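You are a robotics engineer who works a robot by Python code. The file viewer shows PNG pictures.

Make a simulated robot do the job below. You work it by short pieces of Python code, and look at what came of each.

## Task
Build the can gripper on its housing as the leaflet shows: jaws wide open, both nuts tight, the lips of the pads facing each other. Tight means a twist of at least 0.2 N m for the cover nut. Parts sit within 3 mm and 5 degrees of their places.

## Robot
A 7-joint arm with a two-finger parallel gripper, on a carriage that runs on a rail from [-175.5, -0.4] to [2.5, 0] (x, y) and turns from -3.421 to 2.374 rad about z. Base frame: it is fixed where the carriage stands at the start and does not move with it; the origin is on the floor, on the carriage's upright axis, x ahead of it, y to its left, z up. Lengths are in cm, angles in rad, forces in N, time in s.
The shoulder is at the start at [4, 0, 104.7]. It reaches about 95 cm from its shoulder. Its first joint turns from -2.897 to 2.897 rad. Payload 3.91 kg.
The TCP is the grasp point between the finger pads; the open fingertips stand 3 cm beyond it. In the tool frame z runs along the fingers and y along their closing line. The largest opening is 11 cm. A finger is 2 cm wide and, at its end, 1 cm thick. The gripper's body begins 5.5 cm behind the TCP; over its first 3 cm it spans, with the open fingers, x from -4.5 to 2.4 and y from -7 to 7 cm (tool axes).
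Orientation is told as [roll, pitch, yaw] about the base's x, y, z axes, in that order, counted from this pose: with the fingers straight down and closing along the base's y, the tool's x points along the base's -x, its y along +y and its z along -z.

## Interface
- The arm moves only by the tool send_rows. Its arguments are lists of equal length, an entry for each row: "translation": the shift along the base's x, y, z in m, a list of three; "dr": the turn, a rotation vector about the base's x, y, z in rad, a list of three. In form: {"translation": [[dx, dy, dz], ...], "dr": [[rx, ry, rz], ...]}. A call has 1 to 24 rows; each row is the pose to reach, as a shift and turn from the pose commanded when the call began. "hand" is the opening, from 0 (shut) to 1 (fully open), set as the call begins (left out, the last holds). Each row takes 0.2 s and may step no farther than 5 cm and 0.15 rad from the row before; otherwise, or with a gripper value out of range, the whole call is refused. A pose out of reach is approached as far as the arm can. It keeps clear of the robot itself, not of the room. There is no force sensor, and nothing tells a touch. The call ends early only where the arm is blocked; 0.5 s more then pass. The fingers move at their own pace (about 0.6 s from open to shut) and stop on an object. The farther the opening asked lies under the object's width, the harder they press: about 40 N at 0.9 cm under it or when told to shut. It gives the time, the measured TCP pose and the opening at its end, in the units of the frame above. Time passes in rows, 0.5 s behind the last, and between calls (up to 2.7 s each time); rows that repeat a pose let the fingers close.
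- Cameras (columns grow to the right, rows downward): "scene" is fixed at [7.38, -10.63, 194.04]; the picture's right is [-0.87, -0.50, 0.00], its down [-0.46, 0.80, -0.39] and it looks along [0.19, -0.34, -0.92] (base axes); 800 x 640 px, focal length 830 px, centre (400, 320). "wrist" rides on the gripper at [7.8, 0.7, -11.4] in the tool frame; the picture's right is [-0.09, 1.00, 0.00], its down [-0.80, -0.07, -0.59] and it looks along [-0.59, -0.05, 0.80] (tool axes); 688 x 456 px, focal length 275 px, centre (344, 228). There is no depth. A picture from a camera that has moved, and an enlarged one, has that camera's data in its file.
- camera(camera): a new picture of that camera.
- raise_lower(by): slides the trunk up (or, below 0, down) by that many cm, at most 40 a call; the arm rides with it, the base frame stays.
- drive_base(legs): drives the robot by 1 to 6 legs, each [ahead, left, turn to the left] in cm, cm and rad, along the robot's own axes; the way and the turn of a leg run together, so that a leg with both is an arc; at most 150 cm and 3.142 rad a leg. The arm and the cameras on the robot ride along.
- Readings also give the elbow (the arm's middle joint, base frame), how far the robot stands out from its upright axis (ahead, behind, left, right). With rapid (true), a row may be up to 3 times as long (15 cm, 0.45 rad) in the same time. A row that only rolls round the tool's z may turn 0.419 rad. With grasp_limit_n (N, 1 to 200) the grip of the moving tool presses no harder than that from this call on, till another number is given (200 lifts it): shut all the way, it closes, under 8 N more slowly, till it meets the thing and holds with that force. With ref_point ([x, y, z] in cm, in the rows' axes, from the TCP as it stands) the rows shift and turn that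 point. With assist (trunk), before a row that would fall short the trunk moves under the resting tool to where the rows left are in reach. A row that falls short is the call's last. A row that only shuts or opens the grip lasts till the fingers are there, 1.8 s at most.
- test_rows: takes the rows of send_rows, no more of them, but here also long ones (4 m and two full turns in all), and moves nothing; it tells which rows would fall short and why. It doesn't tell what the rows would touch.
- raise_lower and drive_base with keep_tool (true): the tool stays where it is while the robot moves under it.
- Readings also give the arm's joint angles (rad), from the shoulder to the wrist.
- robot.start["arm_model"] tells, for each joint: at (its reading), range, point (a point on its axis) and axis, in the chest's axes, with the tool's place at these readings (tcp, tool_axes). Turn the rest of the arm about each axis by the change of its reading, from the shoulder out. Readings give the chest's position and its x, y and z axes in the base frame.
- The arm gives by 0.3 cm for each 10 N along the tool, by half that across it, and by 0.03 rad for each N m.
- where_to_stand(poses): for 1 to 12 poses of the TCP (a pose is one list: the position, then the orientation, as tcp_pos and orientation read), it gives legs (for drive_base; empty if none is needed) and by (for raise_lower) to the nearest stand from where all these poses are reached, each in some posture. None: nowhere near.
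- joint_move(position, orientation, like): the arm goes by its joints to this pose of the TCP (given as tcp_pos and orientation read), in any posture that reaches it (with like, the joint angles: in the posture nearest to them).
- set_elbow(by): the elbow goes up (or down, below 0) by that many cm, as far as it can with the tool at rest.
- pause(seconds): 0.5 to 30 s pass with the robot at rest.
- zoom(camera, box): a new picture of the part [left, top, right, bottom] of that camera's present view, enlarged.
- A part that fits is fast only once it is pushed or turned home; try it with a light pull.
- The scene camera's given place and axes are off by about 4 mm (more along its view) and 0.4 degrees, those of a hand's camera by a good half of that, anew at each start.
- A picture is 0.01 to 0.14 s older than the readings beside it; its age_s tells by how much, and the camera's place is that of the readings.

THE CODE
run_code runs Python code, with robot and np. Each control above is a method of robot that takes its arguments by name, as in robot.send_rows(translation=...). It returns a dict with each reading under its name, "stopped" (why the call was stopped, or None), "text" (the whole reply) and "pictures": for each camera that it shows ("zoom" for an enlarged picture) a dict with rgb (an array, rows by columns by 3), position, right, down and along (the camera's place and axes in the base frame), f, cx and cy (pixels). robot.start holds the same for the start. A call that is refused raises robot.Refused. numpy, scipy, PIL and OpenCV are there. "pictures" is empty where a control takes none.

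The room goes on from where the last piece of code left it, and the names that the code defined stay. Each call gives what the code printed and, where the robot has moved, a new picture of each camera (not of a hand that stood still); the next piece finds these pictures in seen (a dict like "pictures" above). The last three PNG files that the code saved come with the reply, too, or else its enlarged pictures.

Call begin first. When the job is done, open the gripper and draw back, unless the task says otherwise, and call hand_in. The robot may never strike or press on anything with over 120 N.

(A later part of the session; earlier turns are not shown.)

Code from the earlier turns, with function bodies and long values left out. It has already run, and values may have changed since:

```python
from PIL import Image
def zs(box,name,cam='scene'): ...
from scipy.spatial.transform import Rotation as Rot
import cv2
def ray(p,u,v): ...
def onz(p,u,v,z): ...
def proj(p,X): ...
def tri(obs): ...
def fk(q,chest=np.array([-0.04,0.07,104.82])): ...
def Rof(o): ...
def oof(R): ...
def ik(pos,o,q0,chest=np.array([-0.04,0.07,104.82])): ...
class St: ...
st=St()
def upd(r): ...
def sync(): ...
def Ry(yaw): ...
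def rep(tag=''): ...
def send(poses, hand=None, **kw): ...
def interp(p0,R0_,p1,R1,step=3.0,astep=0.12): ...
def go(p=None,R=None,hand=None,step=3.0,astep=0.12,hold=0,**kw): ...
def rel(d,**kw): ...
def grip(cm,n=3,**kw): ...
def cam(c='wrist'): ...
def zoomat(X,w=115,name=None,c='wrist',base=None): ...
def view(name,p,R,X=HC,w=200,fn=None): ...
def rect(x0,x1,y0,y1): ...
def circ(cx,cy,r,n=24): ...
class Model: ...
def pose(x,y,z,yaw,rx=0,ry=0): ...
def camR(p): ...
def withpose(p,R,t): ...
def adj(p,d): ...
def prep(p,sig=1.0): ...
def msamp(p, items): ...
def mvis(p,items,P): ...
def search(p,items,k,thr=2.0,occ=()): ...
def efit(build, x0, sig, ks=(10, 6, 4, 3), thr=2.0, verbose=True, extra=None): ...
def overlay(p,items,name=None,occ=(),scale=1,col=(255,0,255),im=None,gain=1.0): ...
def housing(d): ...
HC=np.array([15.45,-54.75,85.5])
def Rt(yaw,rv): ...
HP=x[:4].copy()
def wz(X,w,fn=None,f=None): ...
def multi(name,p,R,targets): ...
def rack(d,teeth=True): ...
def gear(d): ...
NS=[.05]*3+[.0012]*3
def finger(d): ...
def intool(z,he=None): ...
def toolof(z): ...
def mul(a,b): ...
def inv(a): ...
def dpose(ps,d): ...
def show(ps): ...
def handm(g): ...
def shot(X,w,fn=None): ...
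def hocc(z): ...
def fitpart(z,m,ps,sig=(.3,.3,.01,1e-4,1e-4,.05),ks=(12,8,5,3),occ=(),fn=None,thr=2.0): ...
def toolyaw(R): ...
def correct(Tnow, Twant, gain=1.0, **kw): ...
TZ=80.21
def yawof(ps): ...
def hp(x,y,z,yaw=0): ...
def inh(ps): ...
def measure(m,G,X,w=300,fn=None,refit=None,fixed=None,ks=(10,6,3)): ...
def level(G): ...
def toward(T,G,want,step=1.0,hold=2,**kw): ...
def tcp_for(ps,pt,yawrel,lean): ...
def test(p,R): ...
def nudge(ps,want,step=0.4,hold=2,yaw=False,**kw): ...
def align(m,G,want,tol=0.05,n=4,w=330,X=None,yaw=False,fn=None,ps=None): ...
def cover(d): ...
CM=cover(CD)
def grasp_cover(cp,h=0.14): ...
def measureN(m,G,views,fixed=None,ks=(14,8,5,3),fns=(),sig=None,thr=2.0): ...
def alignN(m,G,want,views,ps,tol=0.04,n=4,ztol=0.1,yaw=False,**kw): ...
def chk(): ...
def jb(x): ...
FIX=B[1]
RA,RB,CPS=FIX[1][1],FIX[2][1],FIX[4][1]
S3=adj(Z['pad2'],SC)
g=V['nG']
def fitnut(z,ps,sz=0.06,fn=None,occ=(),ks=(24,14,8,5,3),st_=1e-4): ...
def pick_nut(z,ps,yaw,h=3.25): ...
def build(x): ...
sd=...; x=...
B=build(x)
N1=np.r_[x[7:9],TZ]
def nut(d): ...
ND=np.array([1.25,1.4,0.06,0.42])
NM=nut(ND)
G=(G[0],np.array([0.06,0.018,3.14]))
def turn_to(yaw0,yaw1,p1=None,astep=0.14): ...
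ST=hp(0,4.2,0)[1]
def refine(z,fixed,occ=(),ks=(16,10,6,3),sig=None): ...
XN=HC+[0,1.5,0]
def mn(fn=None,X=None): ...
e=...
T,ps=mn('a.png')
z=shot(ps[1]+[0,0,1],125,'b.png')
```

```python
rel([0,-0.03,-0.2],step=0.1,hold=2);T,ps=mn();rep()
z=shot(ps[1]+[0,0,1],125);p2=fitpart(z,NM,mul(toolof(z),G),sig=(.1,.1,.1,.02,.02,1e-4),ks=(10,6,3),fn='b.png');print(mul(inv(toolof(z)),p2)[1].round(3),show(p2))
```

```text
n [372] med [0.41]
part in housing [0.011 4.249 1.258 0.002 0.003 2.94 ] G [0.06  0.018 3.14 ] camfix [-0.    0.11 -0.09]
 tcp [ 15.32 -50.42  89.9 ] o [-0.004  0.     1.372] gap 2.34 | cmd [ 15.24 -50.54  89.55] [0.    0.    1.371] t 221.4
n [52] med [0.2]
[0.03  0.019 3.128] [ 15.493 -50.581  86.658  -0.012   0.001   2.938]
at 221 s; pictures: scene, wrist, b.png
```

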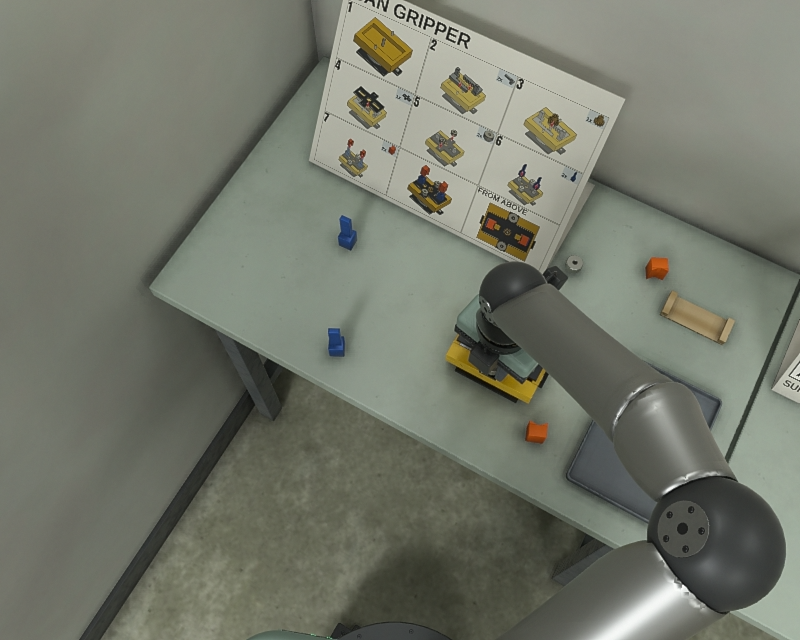

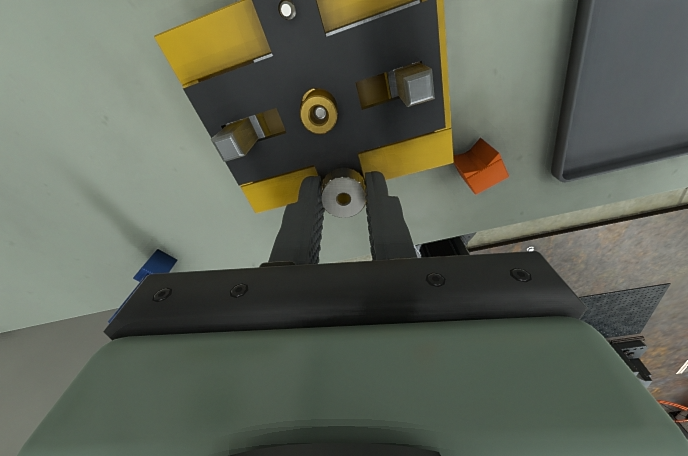

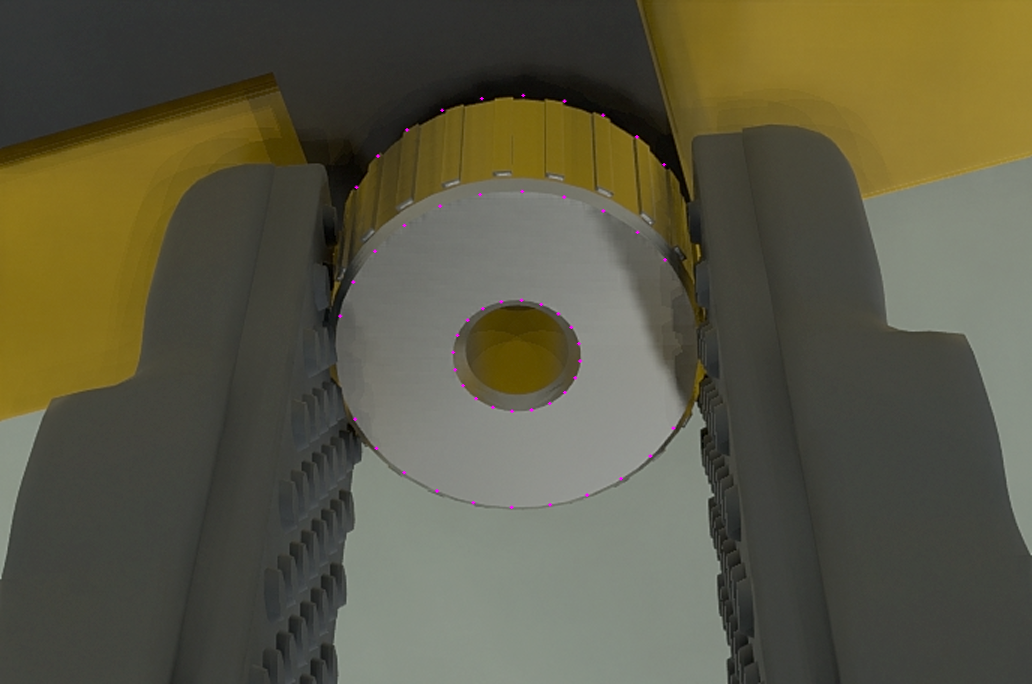

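```python
def screw(ang,dz=0.0,dxy=(0,0),astep=0.12,hold=2,**kw):
    ax=st.cp+st.cR@G[1];n=int(np.ceil(abs(ang)/astep));rows=[]
    for k in range(1,n+1):
        Rz=Rot.from_euler('z',ang*k/n).as_matrix();f=min(1,2*k/n)
        rows.append((ax+Rz@(st.cp-ax)+[dxy[0]*f,dxy[1]*f,dz*k/n],Rz@st.cR))
    return send(rows+[rows[-1]]*hold,**kw)
def nstate(fn=None,X=None):
    T,ps=mn(fn,X);lag=(toolyaw(st.R)-toolyaw(st.cR)+np.pi)%(2*np.pi)-np.pi;lag2=(toolyaw(T[0])-toolyaw(st.cR)+np.pi)%(2*np.pi)-np.pi
    print('   press',round(T[1][2]-st.cp[2],2),'lag',round(lag,4),round(lag2,4),'j7',st.q[6],'gap',st.gap,'cmd',st.cp.round(2));return T,ps
rel([0,0,0.08],hold=0)
screw(-np.pi/2,dz=-0.03);T,ps=nstate('a.png');z=shot(ps[1]+[0,0,1],125,'b.png')
```

```text
n [275] med [0.5]
part in housing [ 0.062  4.164  1.217 -0.001  0.006  1.37 ] G [0.06  0.018 3.14 ] camfix [0.03 0.06 0.01]
   press 0.28 lag 0.003 0.002 j7 -0.59 gap 2.34 cmd [ 15.26 -50.62  89.6 ]
at 225 s; pictures: scene, wrist, a.png, b.png
```

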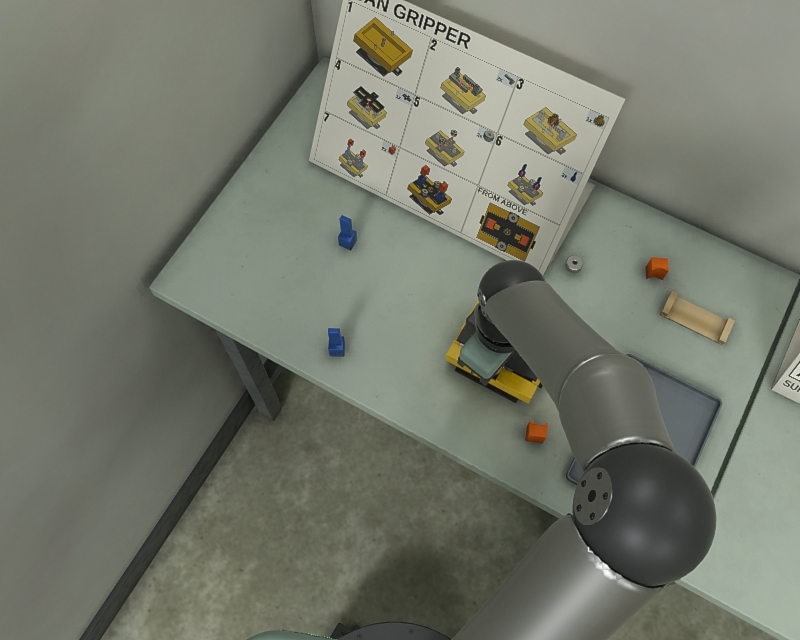

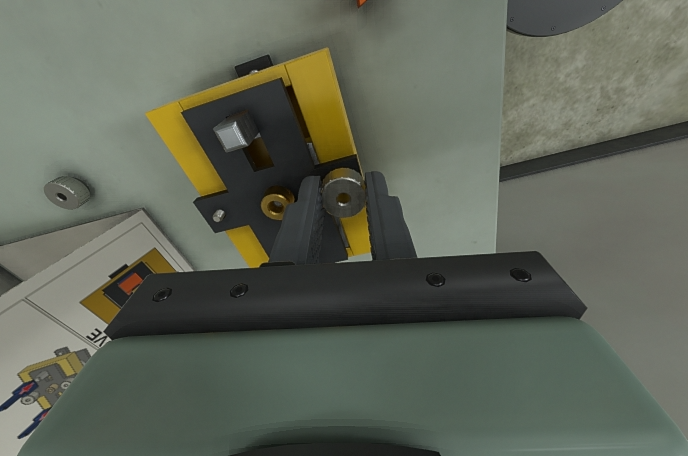

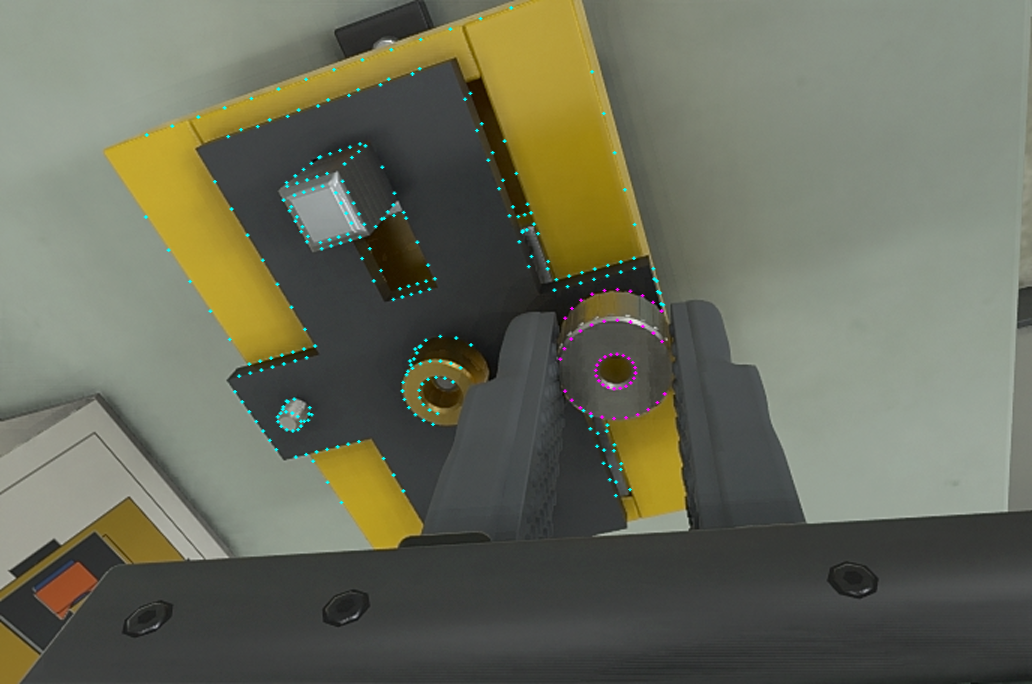

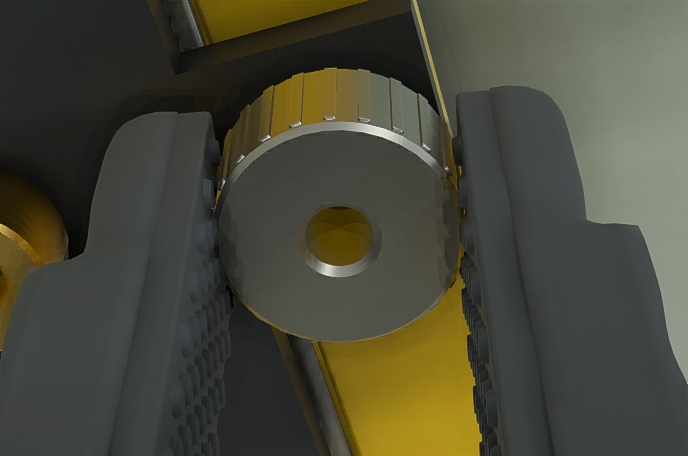

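```python
screw(-np.pi/2,dz=-0.02);T,ps=nstate()
screw(-np.pi/2,dz=-0.02);T,ps=nstate('a.png');z=shot(ps[1]+[0,0,1],125,'b.png');print(st.r['text'])
```

```text
n [152] med [0.34]
part in housing [-0.03   4.162  1.221 -0.001  0.001 -0.202] G [0.06  0.018 3.14 ] camfix [ 0.   -0.05 -0.05]
   press 0.31 lag 0.0028 0.0005 j7 0.712 gap 2.34 cmd [ 15.18 -50.65  89.58]
n [317] med [0.43]
part in housing [-0.067  4.226  1.196 -0.    -0.    -1.77 ] G [0.06  0.018 3.14 ] camfix [0.02 0.05 0.02]
   press 0.3 lag 0.0024 0.0033 j7 2.009 gap 2.34 cmd [ 15.15 -50.56  89.56]
time_s: 231.6
tcp_pos: [15.22, -50.44, 89.71]
orientation: [-0.002, -0.001, 2.944]
finger_gap: 2.34
joint angles: [0.108, 0.527, 0.003, 1.925, -0.003, 0.691, 2.009]
elbow: [8.89, -25.65, 135.91]
joints allow a turn about the tool's z of: [1.92, -5.934]
trunk travel left (down, up): [-49.2, 9.8]
robot x, y, heading: [2.71, -0.02, -1.225]
stands out: [58.9, 77.9, 23.8, 191.3]
chest position: [2.3, -0.05, 104.71]
chest axes: [[0.338, -0.9411, 0.0003], [0.9411, 0.338, -0.0001], [0.0, 0.0003, 1.0]]
at 232 s; pictures: scene, wrist, a.png, b.png
```

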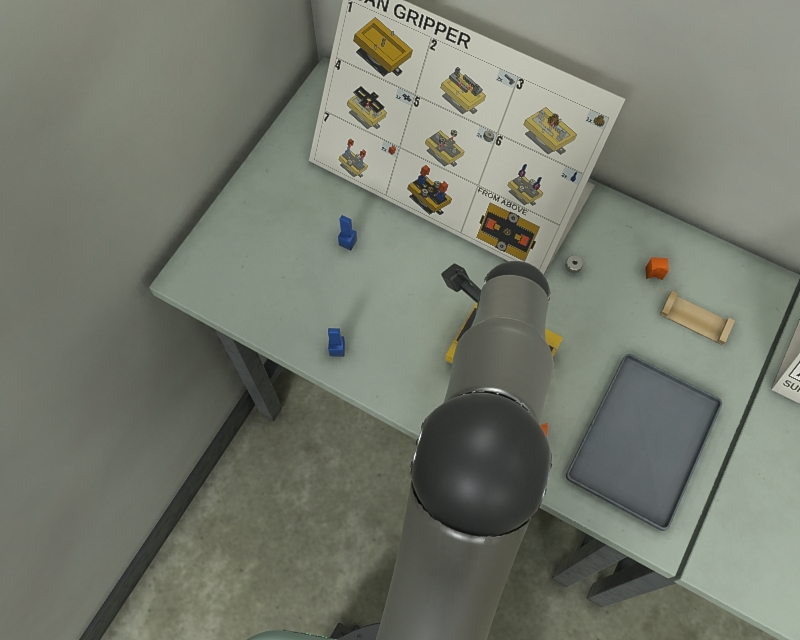

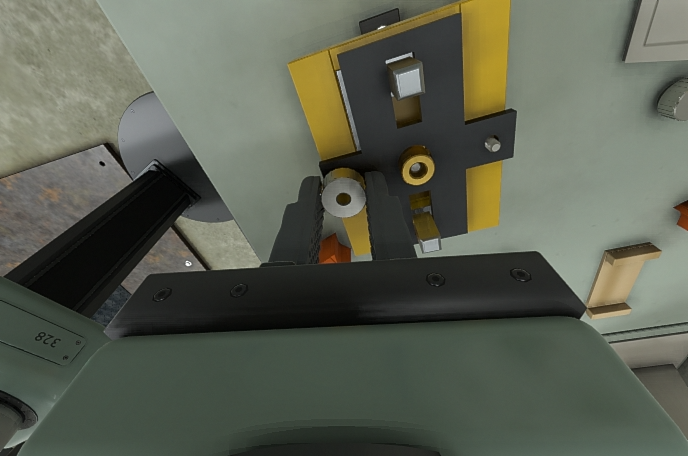

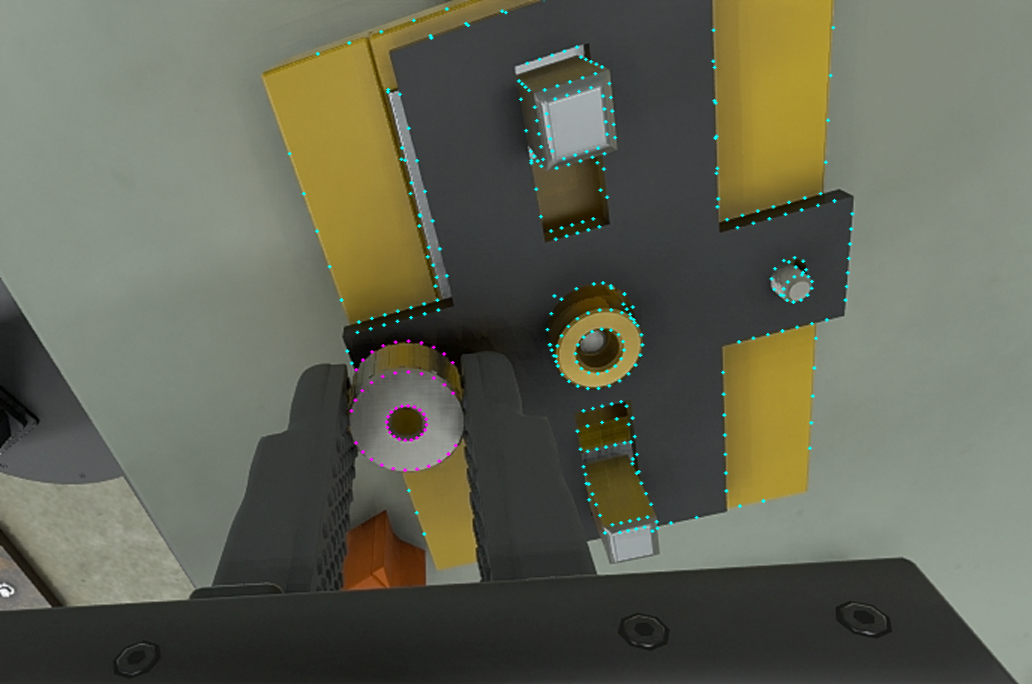

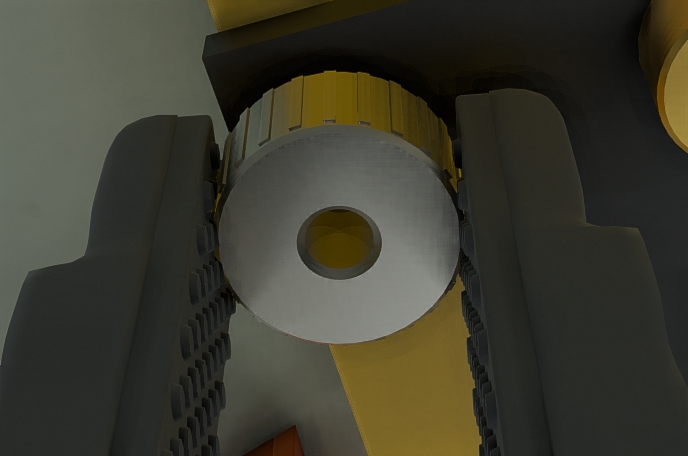

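```python
G=(G[0],np.array([0.11,0.018,3.06]))
screw(-1.0,dz=-0.015,dxy=(0.02,0.0));T,ps=nstate()
rel([0,0,0.55],step=0.15,hold=2);T,ps=nstate()
z=shot(ps[1]+[0,0,1],125,'b.png')
```

```text
n [386] med [0.38]
part in housing [-0.012  4.208  1.259 -0.001  0.002 -2.773] G [0.11  0.018 3.06 ] camfix [-0.05  0.   -0.01]
   press 0.3 lag 0.0014 0.0 j7 2.85 gap 2.34 cmd [ 15.25 -50.49  89.55]
n [385] med [0.38]
part in housing [-0.012  4.208  1.262 -0.     0.002 -2.774] G [0.11  0.018 3.06 ] camfix [-0.05  0.   -0.02]
   press -0.25 lag 0.0014 -0.001 j7 2.803 gap 2.34 cmd [ 15.25 -50.49  90.1 ]
at 235 s; pictures: scene, wrist, b.png
```

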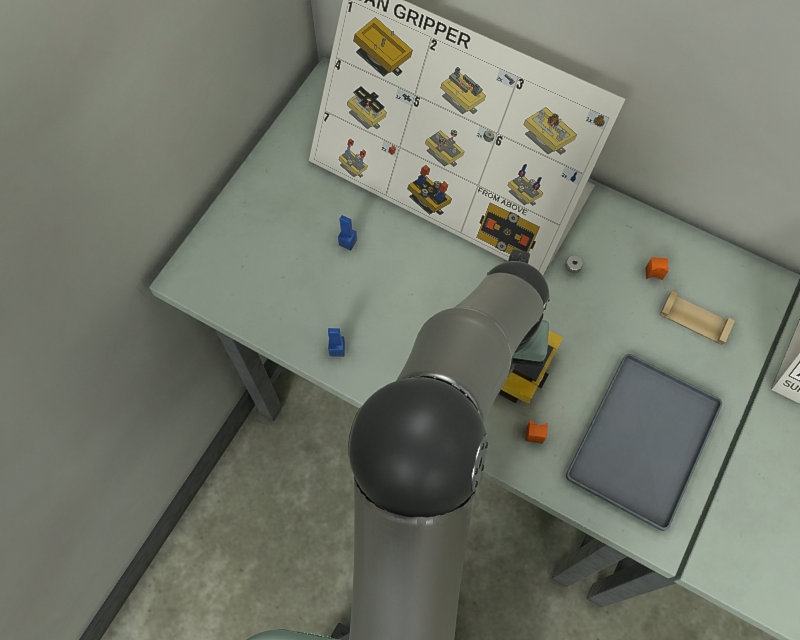

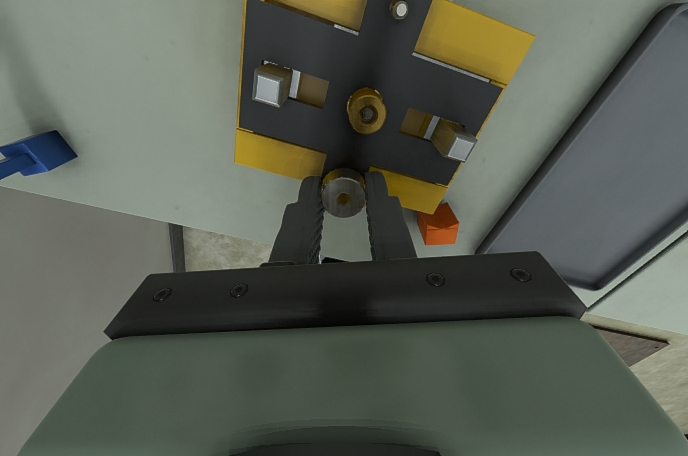

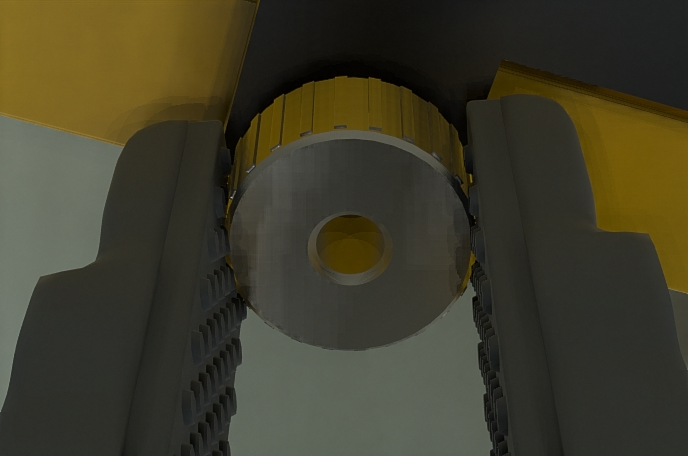

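```python
def rewind(ang=5.7,op=3.5):
    grip(op,3);screw(ang,astep=0.145,hold=1)
def regrip(f=20):
    grip(0,5,grasp_limit_n=f)
rel([0,0,-0.27],hold=1)
rewind();T,ps=nstate()
z=shot(ps[1]+[0,0,1],125);p2=fitpart(z,NM,mul(toolof(z),G),sig=(.2,.2,.03,1e-3,1e-3,1e-4),ks=(20,12,6,3),fn='b.png');print(mul(inv(toolof(z)),p2)[1].round(3))
regrip();rel([0,0,-0.05]);screw(-5.7,dz=-0.09,astep=0.145);T,ps=nstate('a.png')
```

```text
n [384] med [0.4]
part in housing [ 0.03   4.144  1.303  0.004 -0.     2.927] G [0.11  0.018 3.06 ] camfix [-0.02 -0.03 -0.09]
   press 0.06 lag 0.0026 0.0006 j7 -1.981 gap 3.46 cmd [ 15.32 -50.5   89.83]
n [57] med [0.23]
[0.063 0.069 3.07 ]
n [382] med [0.37]
part in housing [ 0.007  4.163  1.204  0.003  0.    -2.774] G [0.11  0.018 3.06 ] camfix [-0.06  0.06 -0.15]
   press 0.1 lag -0.0026 -0.001 j7 2.786 gap 2.37 cmd [ 15.25 -50.49  89.69]
at 257 s; pictures: scene, wrist, b.png, a.png
```

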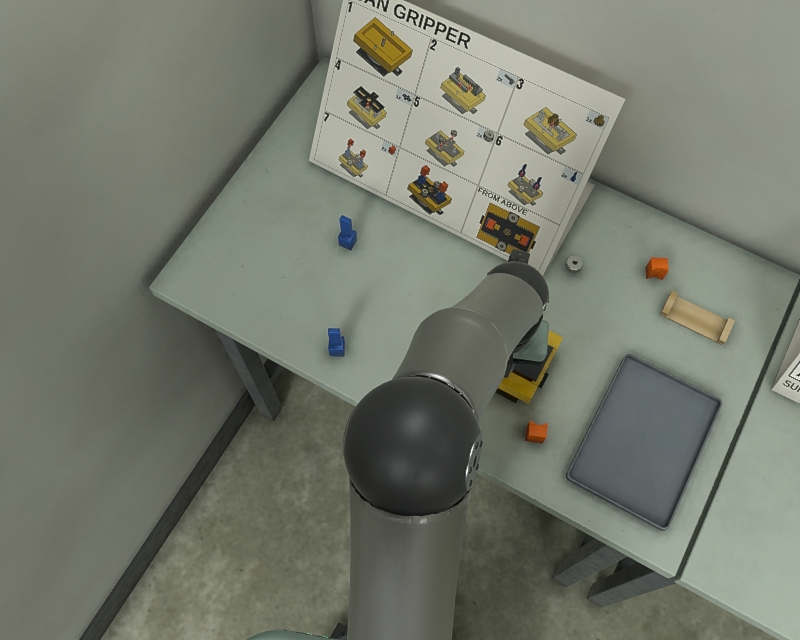

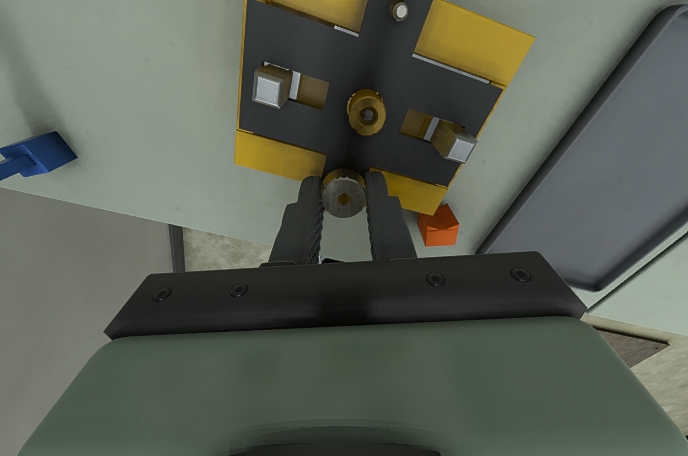

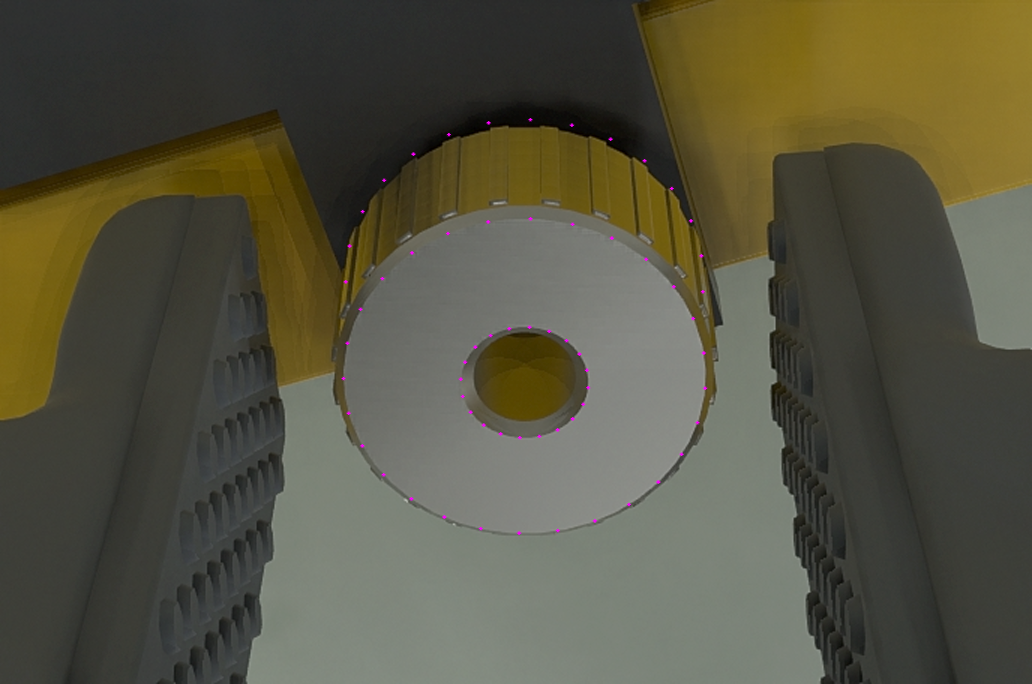

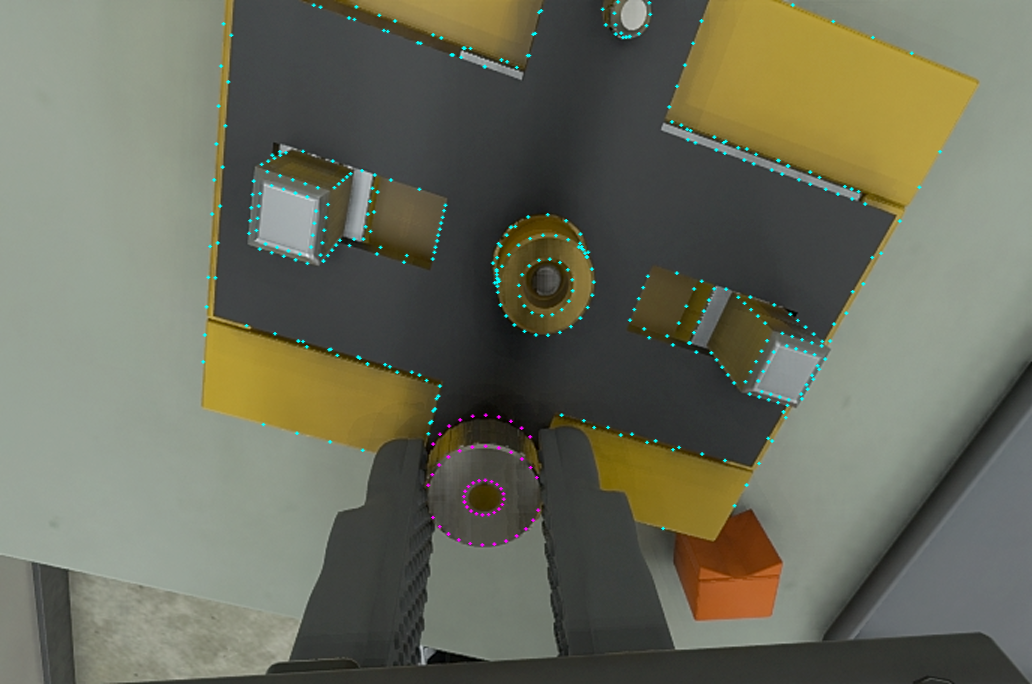

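```python
NT=Model();NT.circle(0,0,1.19,0,28);NT.circle(0,0,0.42,0,20)
def nuttop(sy,z0,fn=None,X=None):
    z=shot(hp(0,sy*0.36,0)[1],400);z,dx=refine(z,FIX,[(NM,G)],ks=(14,10,6,3));T=toolof(z)
    z2=adj(shot(hp(0,sy,z0)[1],125),dx)
    p=fitpart(z2,NT,hp(0,sy,z0),sig=(.015,.015,.2,1e-4,1e-4,1e-4),ks=(24,14,8,4),fn=fn)
    lag=(toolyaw(T[0])-toolyaw(st.cR)+np.pi)%(2*np.pi)-np.pi;lag1=(toolyaw(st.R)-toolyaw(st.cR)+np.pi)%(2*np.pi)-np.pi
    h=inh(p);print('>> nut top',h[:3],'tip z',round(T[1][2]-3-HP[2],2),'press',round(T[1][2]-st.cp[2],2),'lag',round(lag,4),round(lag1,4),'gap',st.gap,'in hand',mul(inv(T),p)[1].round(2));st.z2=z2
    return h[2],lag
import io,contextlib
def quiet(f,*a,**k):
    s=io.StringIO()
    with contextlib.redirect_stdout(s): r=f(*a,**k)
    print('\n'.join(l for l in s.getvalue().splitlines() if not l.startswith('n [')));return r
top,lag=quiet(nuttop,4.2,2.55)
for i in range(3):
    rewind();regrip();screw(-5.7,dz=-0.09,astep=0.145)
    if st.r['stopped']: break
    top,lag=quiet(nuttop,4.2,top-0.09,'a.png')
    if lag>0.006: break
```

```text
>> nut top [-0.014  4.199  2.624] tip z 1.27 press 0.11 lag -0.0008 -0.0026 gap 2.37 in hand [0.08 0.02 1.64]
>> nut top [-0.015  4.198  2.537] tip z 1.12 press 0.05 lag -0.005 -0.0056 gap 2.36 in hand [0.12 0.03 1.58]
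>> nut top [-0.016  4.199  2.443] tip z 0.97 press -0.01 lag -0.0006 -0.0026 gap 2.39 in hand [0.08 0.02 1.52]
>> nut top [-0.011  4.198  2.403] tip z 0.96 press 0.07 lag 0.0076 0.0054 gap 2.38 in hand [0.13 0.02 1.56]
at 320 s; pictures: scene, wrist, a.png
```

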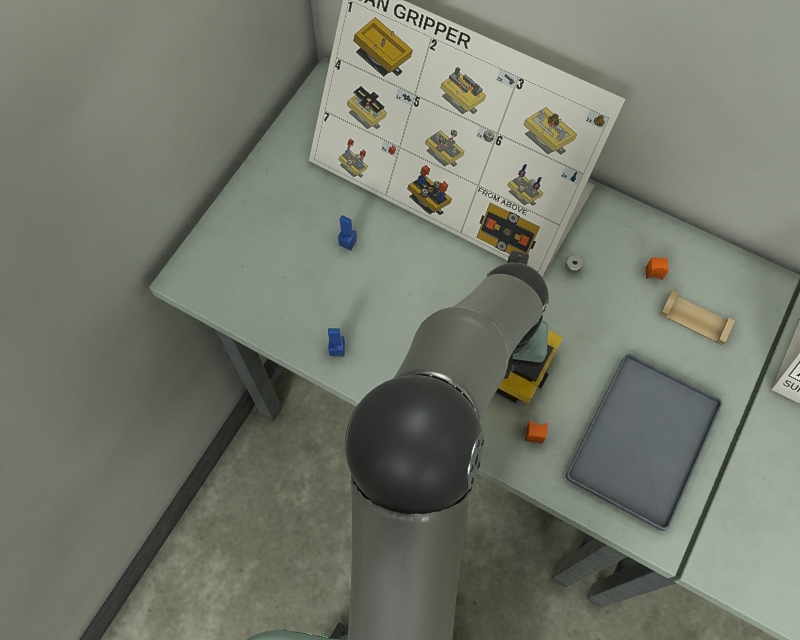

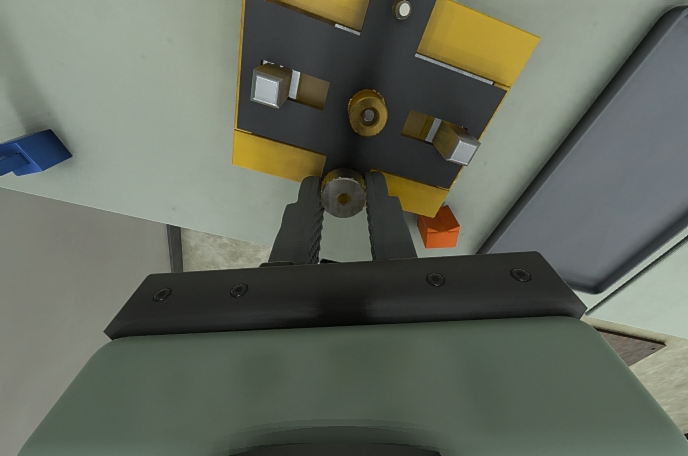

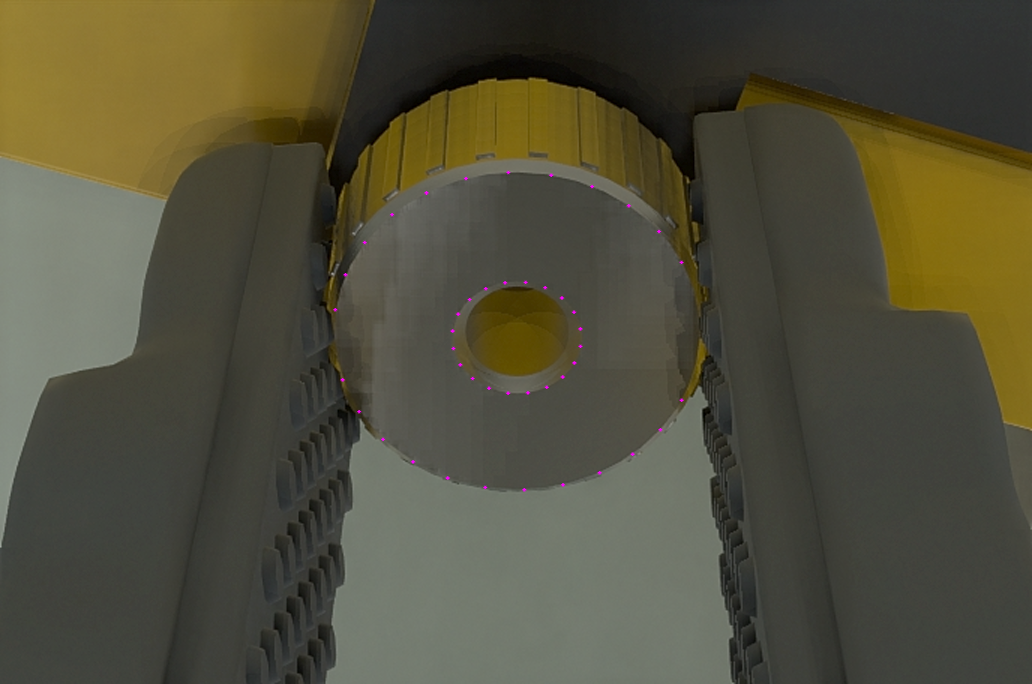

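```python
grip(3.5,3);rel([0,0,4],step=1.0)
y0=toolyaw(st.cR)-2*np.pi;print(y0)
turn_to(y0,-np.pi/2,[15.5,-47,96])
go([15.5,-44,92],Rt(-np.pi/2,[-0.6,0,0]),hand=1.0,hold=2);rep()
z=shot(HC,260);z,dx=refine(z,FIX);overlay(z,FIX+[(NT,hp(0,4.2,2.4))],'a.png',scale=1.5,gain=1.3)
z2=adj(shot(hp(0,4.2,1.2)[1],115),dx);overlay(z2,[(NT,hp(0,4.2,2.4)),(CM,CPS)],'b.png',scale=1.5,gain=1.3);print(z2['position'])
```

```text
-4.341592653589792
 tcp [ 15.6  -43.87  91.83] o [-0.002 -0.595 -1.569] gap 10.96 | cmd [ 15.5 -44.   92. ] [-0.    -0.6   -1.571] t 328.6
n [379] med [0.43]
[ 16.42315011 -31.41673735  97.03149936]
at 329 s; pictures: scene, wrist, a.png, b.png
```

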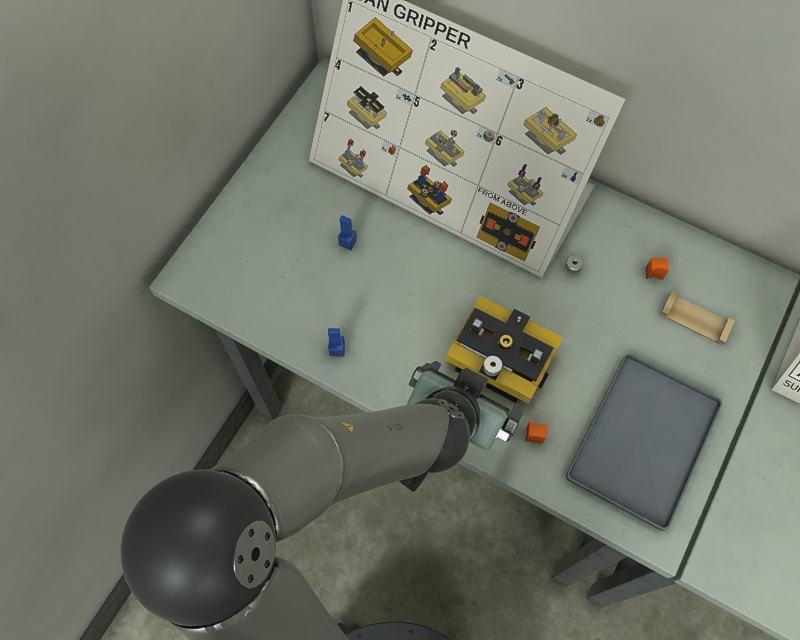

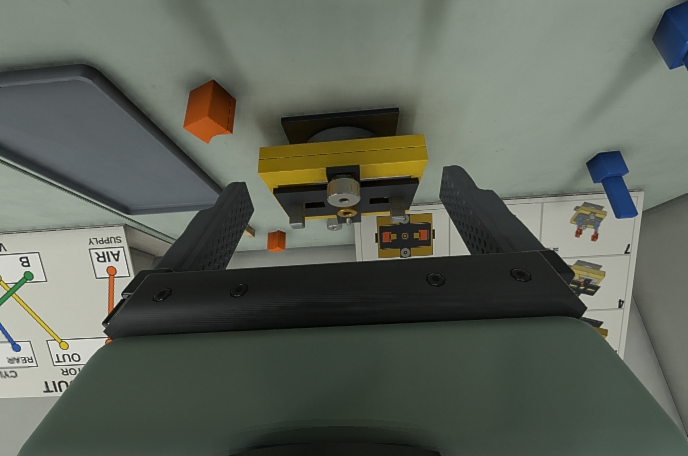

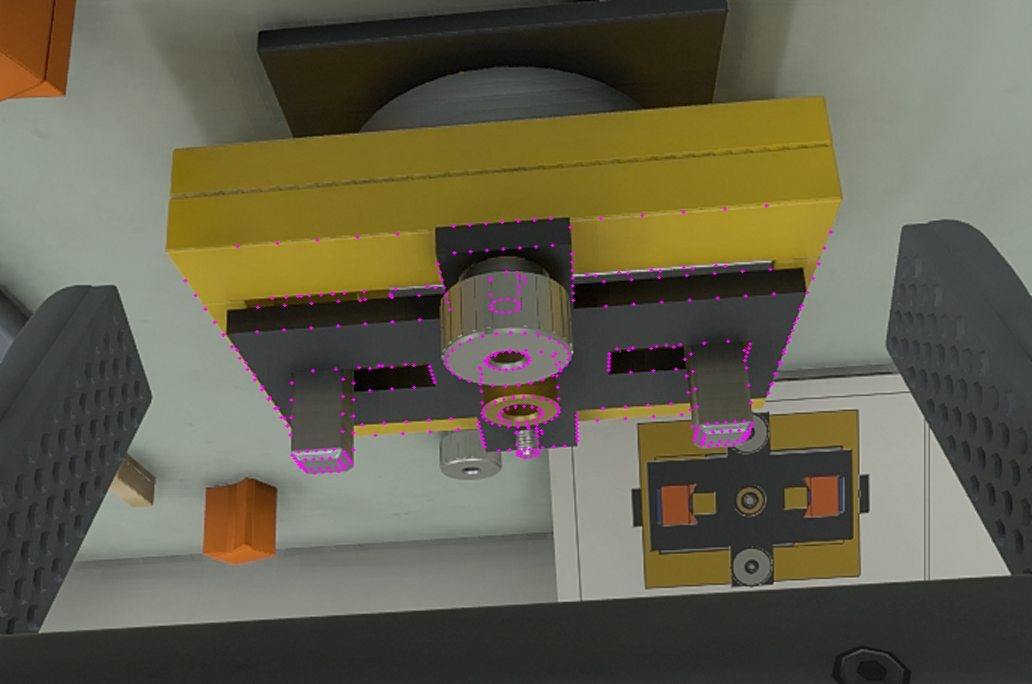

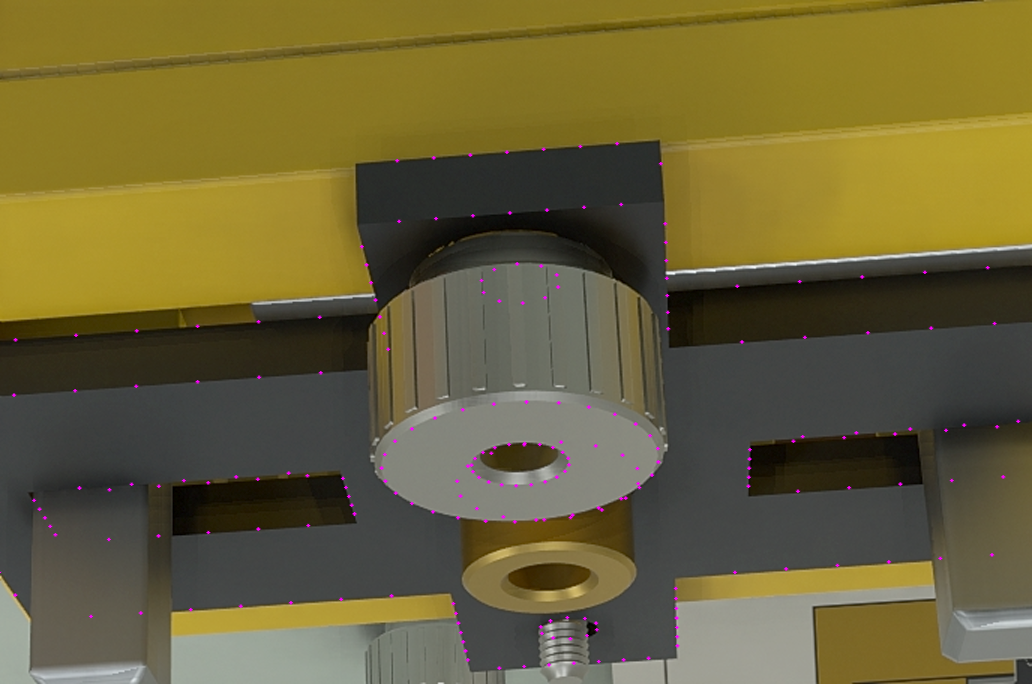

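```python
def ony(p,u,v,y):
    o,d=ray(p,u,v);return o+d*(y-o[1])/d[1]-HP[:3]
Y=HP[1]+4.2
print('shoulder width',ony(z2,411/1.5,282/1.5,Y+0.05),ony(z2,612/1.5,272/1.5,Y+0.05))
print('knurl width',ony(z2,367/1.5,335/1.5,Y+0.05),ony(z2,663/1.5,320/1.5,Y+0.05))
for r in(0.85,0.9,0.95): print('shoulder bottom',r,ony(z2,512/1.5,231/1.5,Y+r))
print('knurl bottom',ony(z2,515/1.5,264/1.5,Y+1.25),'knurl top',ony(z2,520/1.5,401/1.5,Y+1.19))
im=z2['rgb'][120:260,220:470];Image.fromarray((255*(cv2.resize(im,None,fx=4,fy=4,interpolation=cv2.INTER_CUBIC)/255.)**0.55).astype(np.uint8)).save('a.png')
go([15.5,-43,89.5],Rt(-np.pi/2,[-0.85,0,0]),hold=2);rep()
z=shot(HC,260);z,dx=refine(z,FIX)
z2=adj(shot(hp(0,4.2,1.2)[1],115),dx);overlay(z2,[(NT,hp(0,4.2,2.4)),(CM,CPS)],'b.png',scale=1.5,gain=1.7);print(z2['position'])
z3=adj(shot(N1+[0,0,.7],115),dx);overlay(z3,[(NT,pose(*N1[:2],TZ+1.4,0))],'c.png',scale=1.5,gain=1.3);
```

```text
shoulder width [-0.88635058  4.25        0.57304545] [0.88931049 4.25       0.62223182]
knurl width [-1.28925705  4.25        1.06643591] [1.30535432 4.25       1.13202179]
shoulder bottom 0.85 [0.06606317 5.05       0.61121186]
shoulder bottom 0.9 [0.0684386  5.1        0.64087161]
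shoulder bottom 0.95 [0.07081403 5.15       0.67053136]
knurl bottom [0.09642553 5.45       1.16148791] knurl top [0.07909711 5.39       2.39194085]
 tcp [ 15.53 -43.42  90.54] o [-0.004 -0.743 -1.568] gap 10.96 | cmd [ 15.5 -43.   89.5] [-0.    -0.85  -1.571] t 329.4
n [332] med [0.46]
[ 16.36399524 -30.36658345  93.66496142]
at 329 s; pictures: scene, wrist, a.png, b.png, c.png
```

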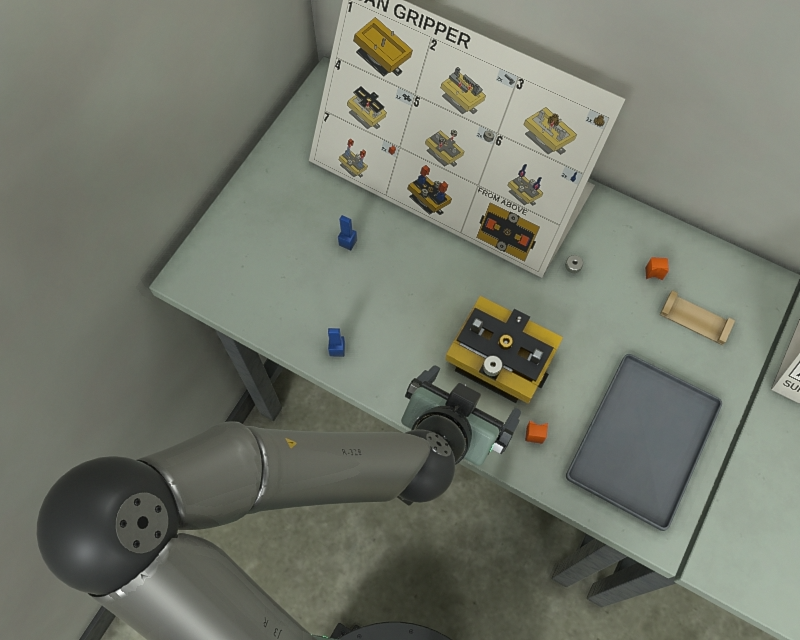

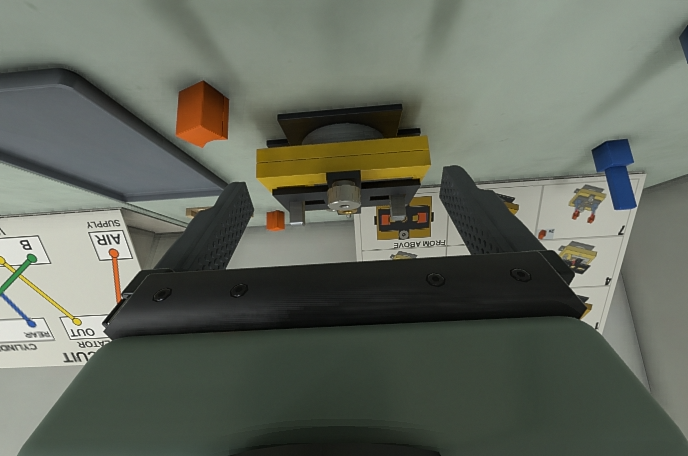

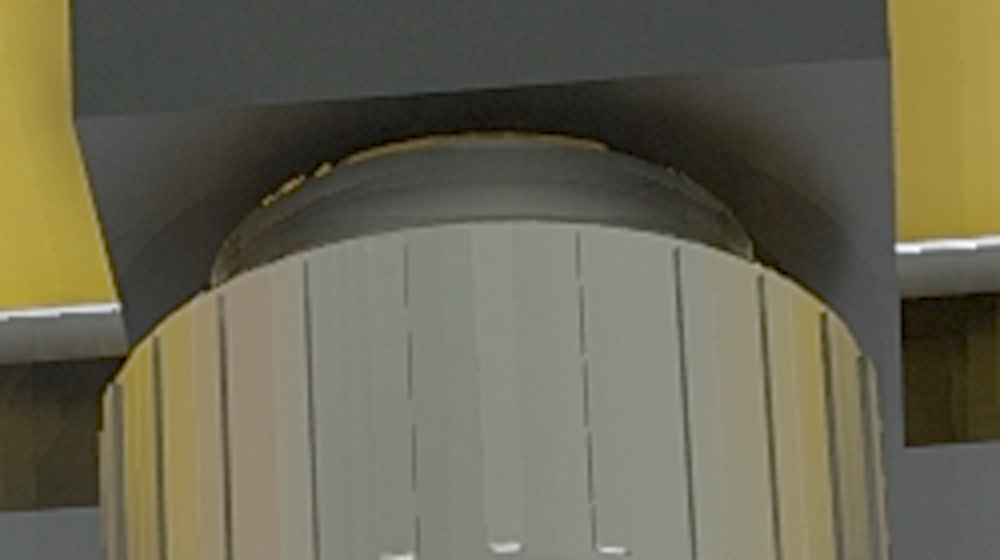

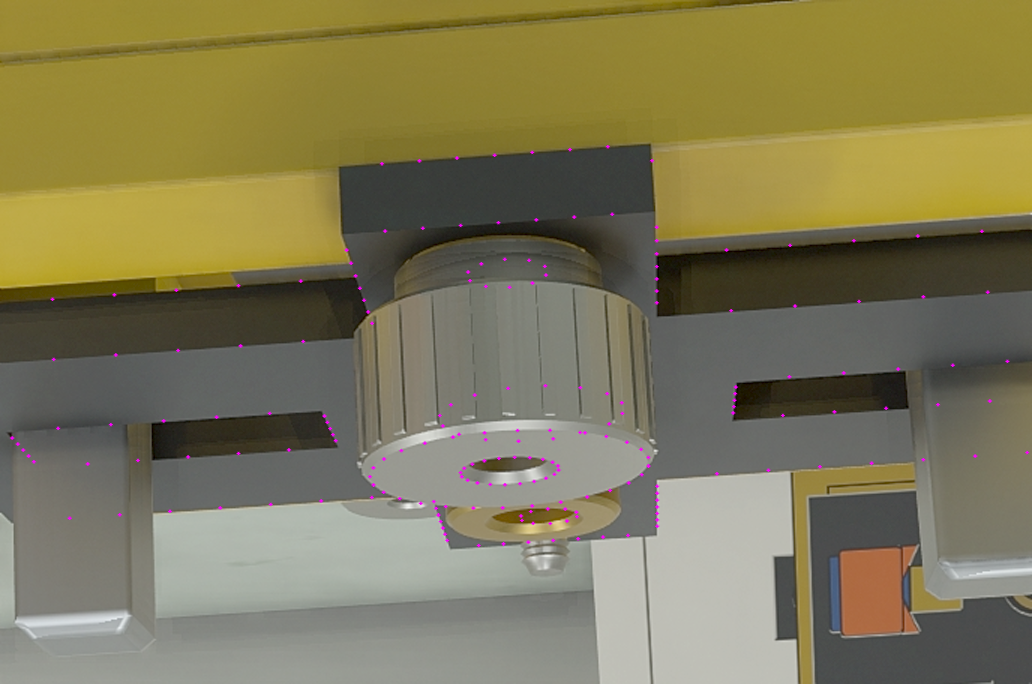

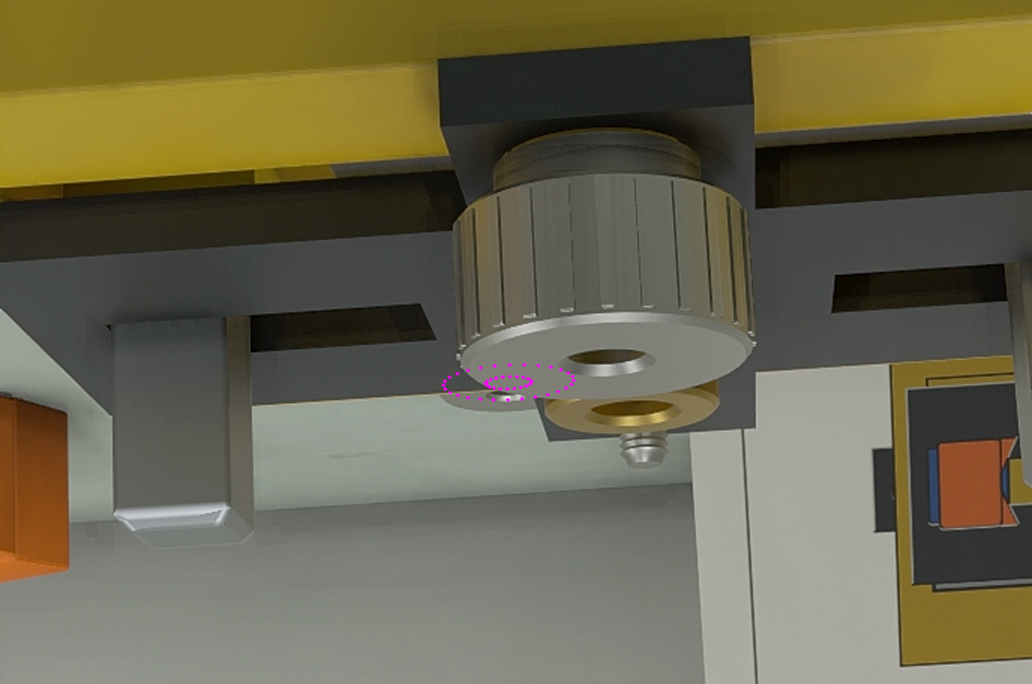

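```python
print(st.r['text'][:300]);sync()
_send=send
def send(poses,hand=None,**kw):
    out=None
    for i in range(0,len(poses),24):
        out=_send(poses[i:i+24],hand,**kw)
        dp=np.linalg.norm(st.p-st.cp);da=np.linalg.norm(Rot.from_matrix(st.R@st.cR.T).as_rotvec())
        if out['stopped']: return out
        if 'short' in out['text']: print('FELL SHORT',out['text'][:400]);sync();return out
        if dp>1.5 or da>0.06: print('FAR OFF',round(dp,2),round(da,3))
    return out
go([15.5,-48,96],-np.pi/2,hand=3.5/11);go([ST[0],ST[1],95],hold=1);rep()
turn_to(-np.pi/2,1.2,[ST[0]-0.15,ST[1]+0.1,94]);go([ST[0]-0.15,ST[1]+0.1,91.5],step=1.0,hold=2);rep()
G=(G[0],np.array([0.0,0.0,3.06]))
T,ps=mn('a.png')
```

```text
time_s: 329.4
tcp_pos: [15.53, -43.42, 90.54]
orientation: [-0.004, -0.743, -1.568]
finger_gap: 10.96
joint angles: [-1.169, 0.785, -1.236, 2.562, -0.62, -0.532, 1.319]
elbow: [31.28, -8.6, 130.86]
out of reach, approached as far as the arm can: row 2 (row 2: joint 4 at its end (1 is at the shoulder
 tcp [ 15.43 -50.75  95.  ] o [ 0.006  0.004 -1.57 ] gap 3.96 | cmd [ 15.48 -50.63  95.  ] [ 0.     0.    -1.571] t 333.1
 tcp [ 15.61 -50.47  91.53] o [0.006 0.006 1.195] gap 3.44 | cmd [ 15.33 -50.53  91.5 ] [0.  0.  1.2] t 338.7
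n [399] med [0.51]
part in housing [ 0.206  4.15   3.047  0.007 -0.006  2.765] G [0.   0.   3.06] camfix [ 0.08 -0.02 -0.12]
at 339 s; pictures: scene, wrist, a.png
```

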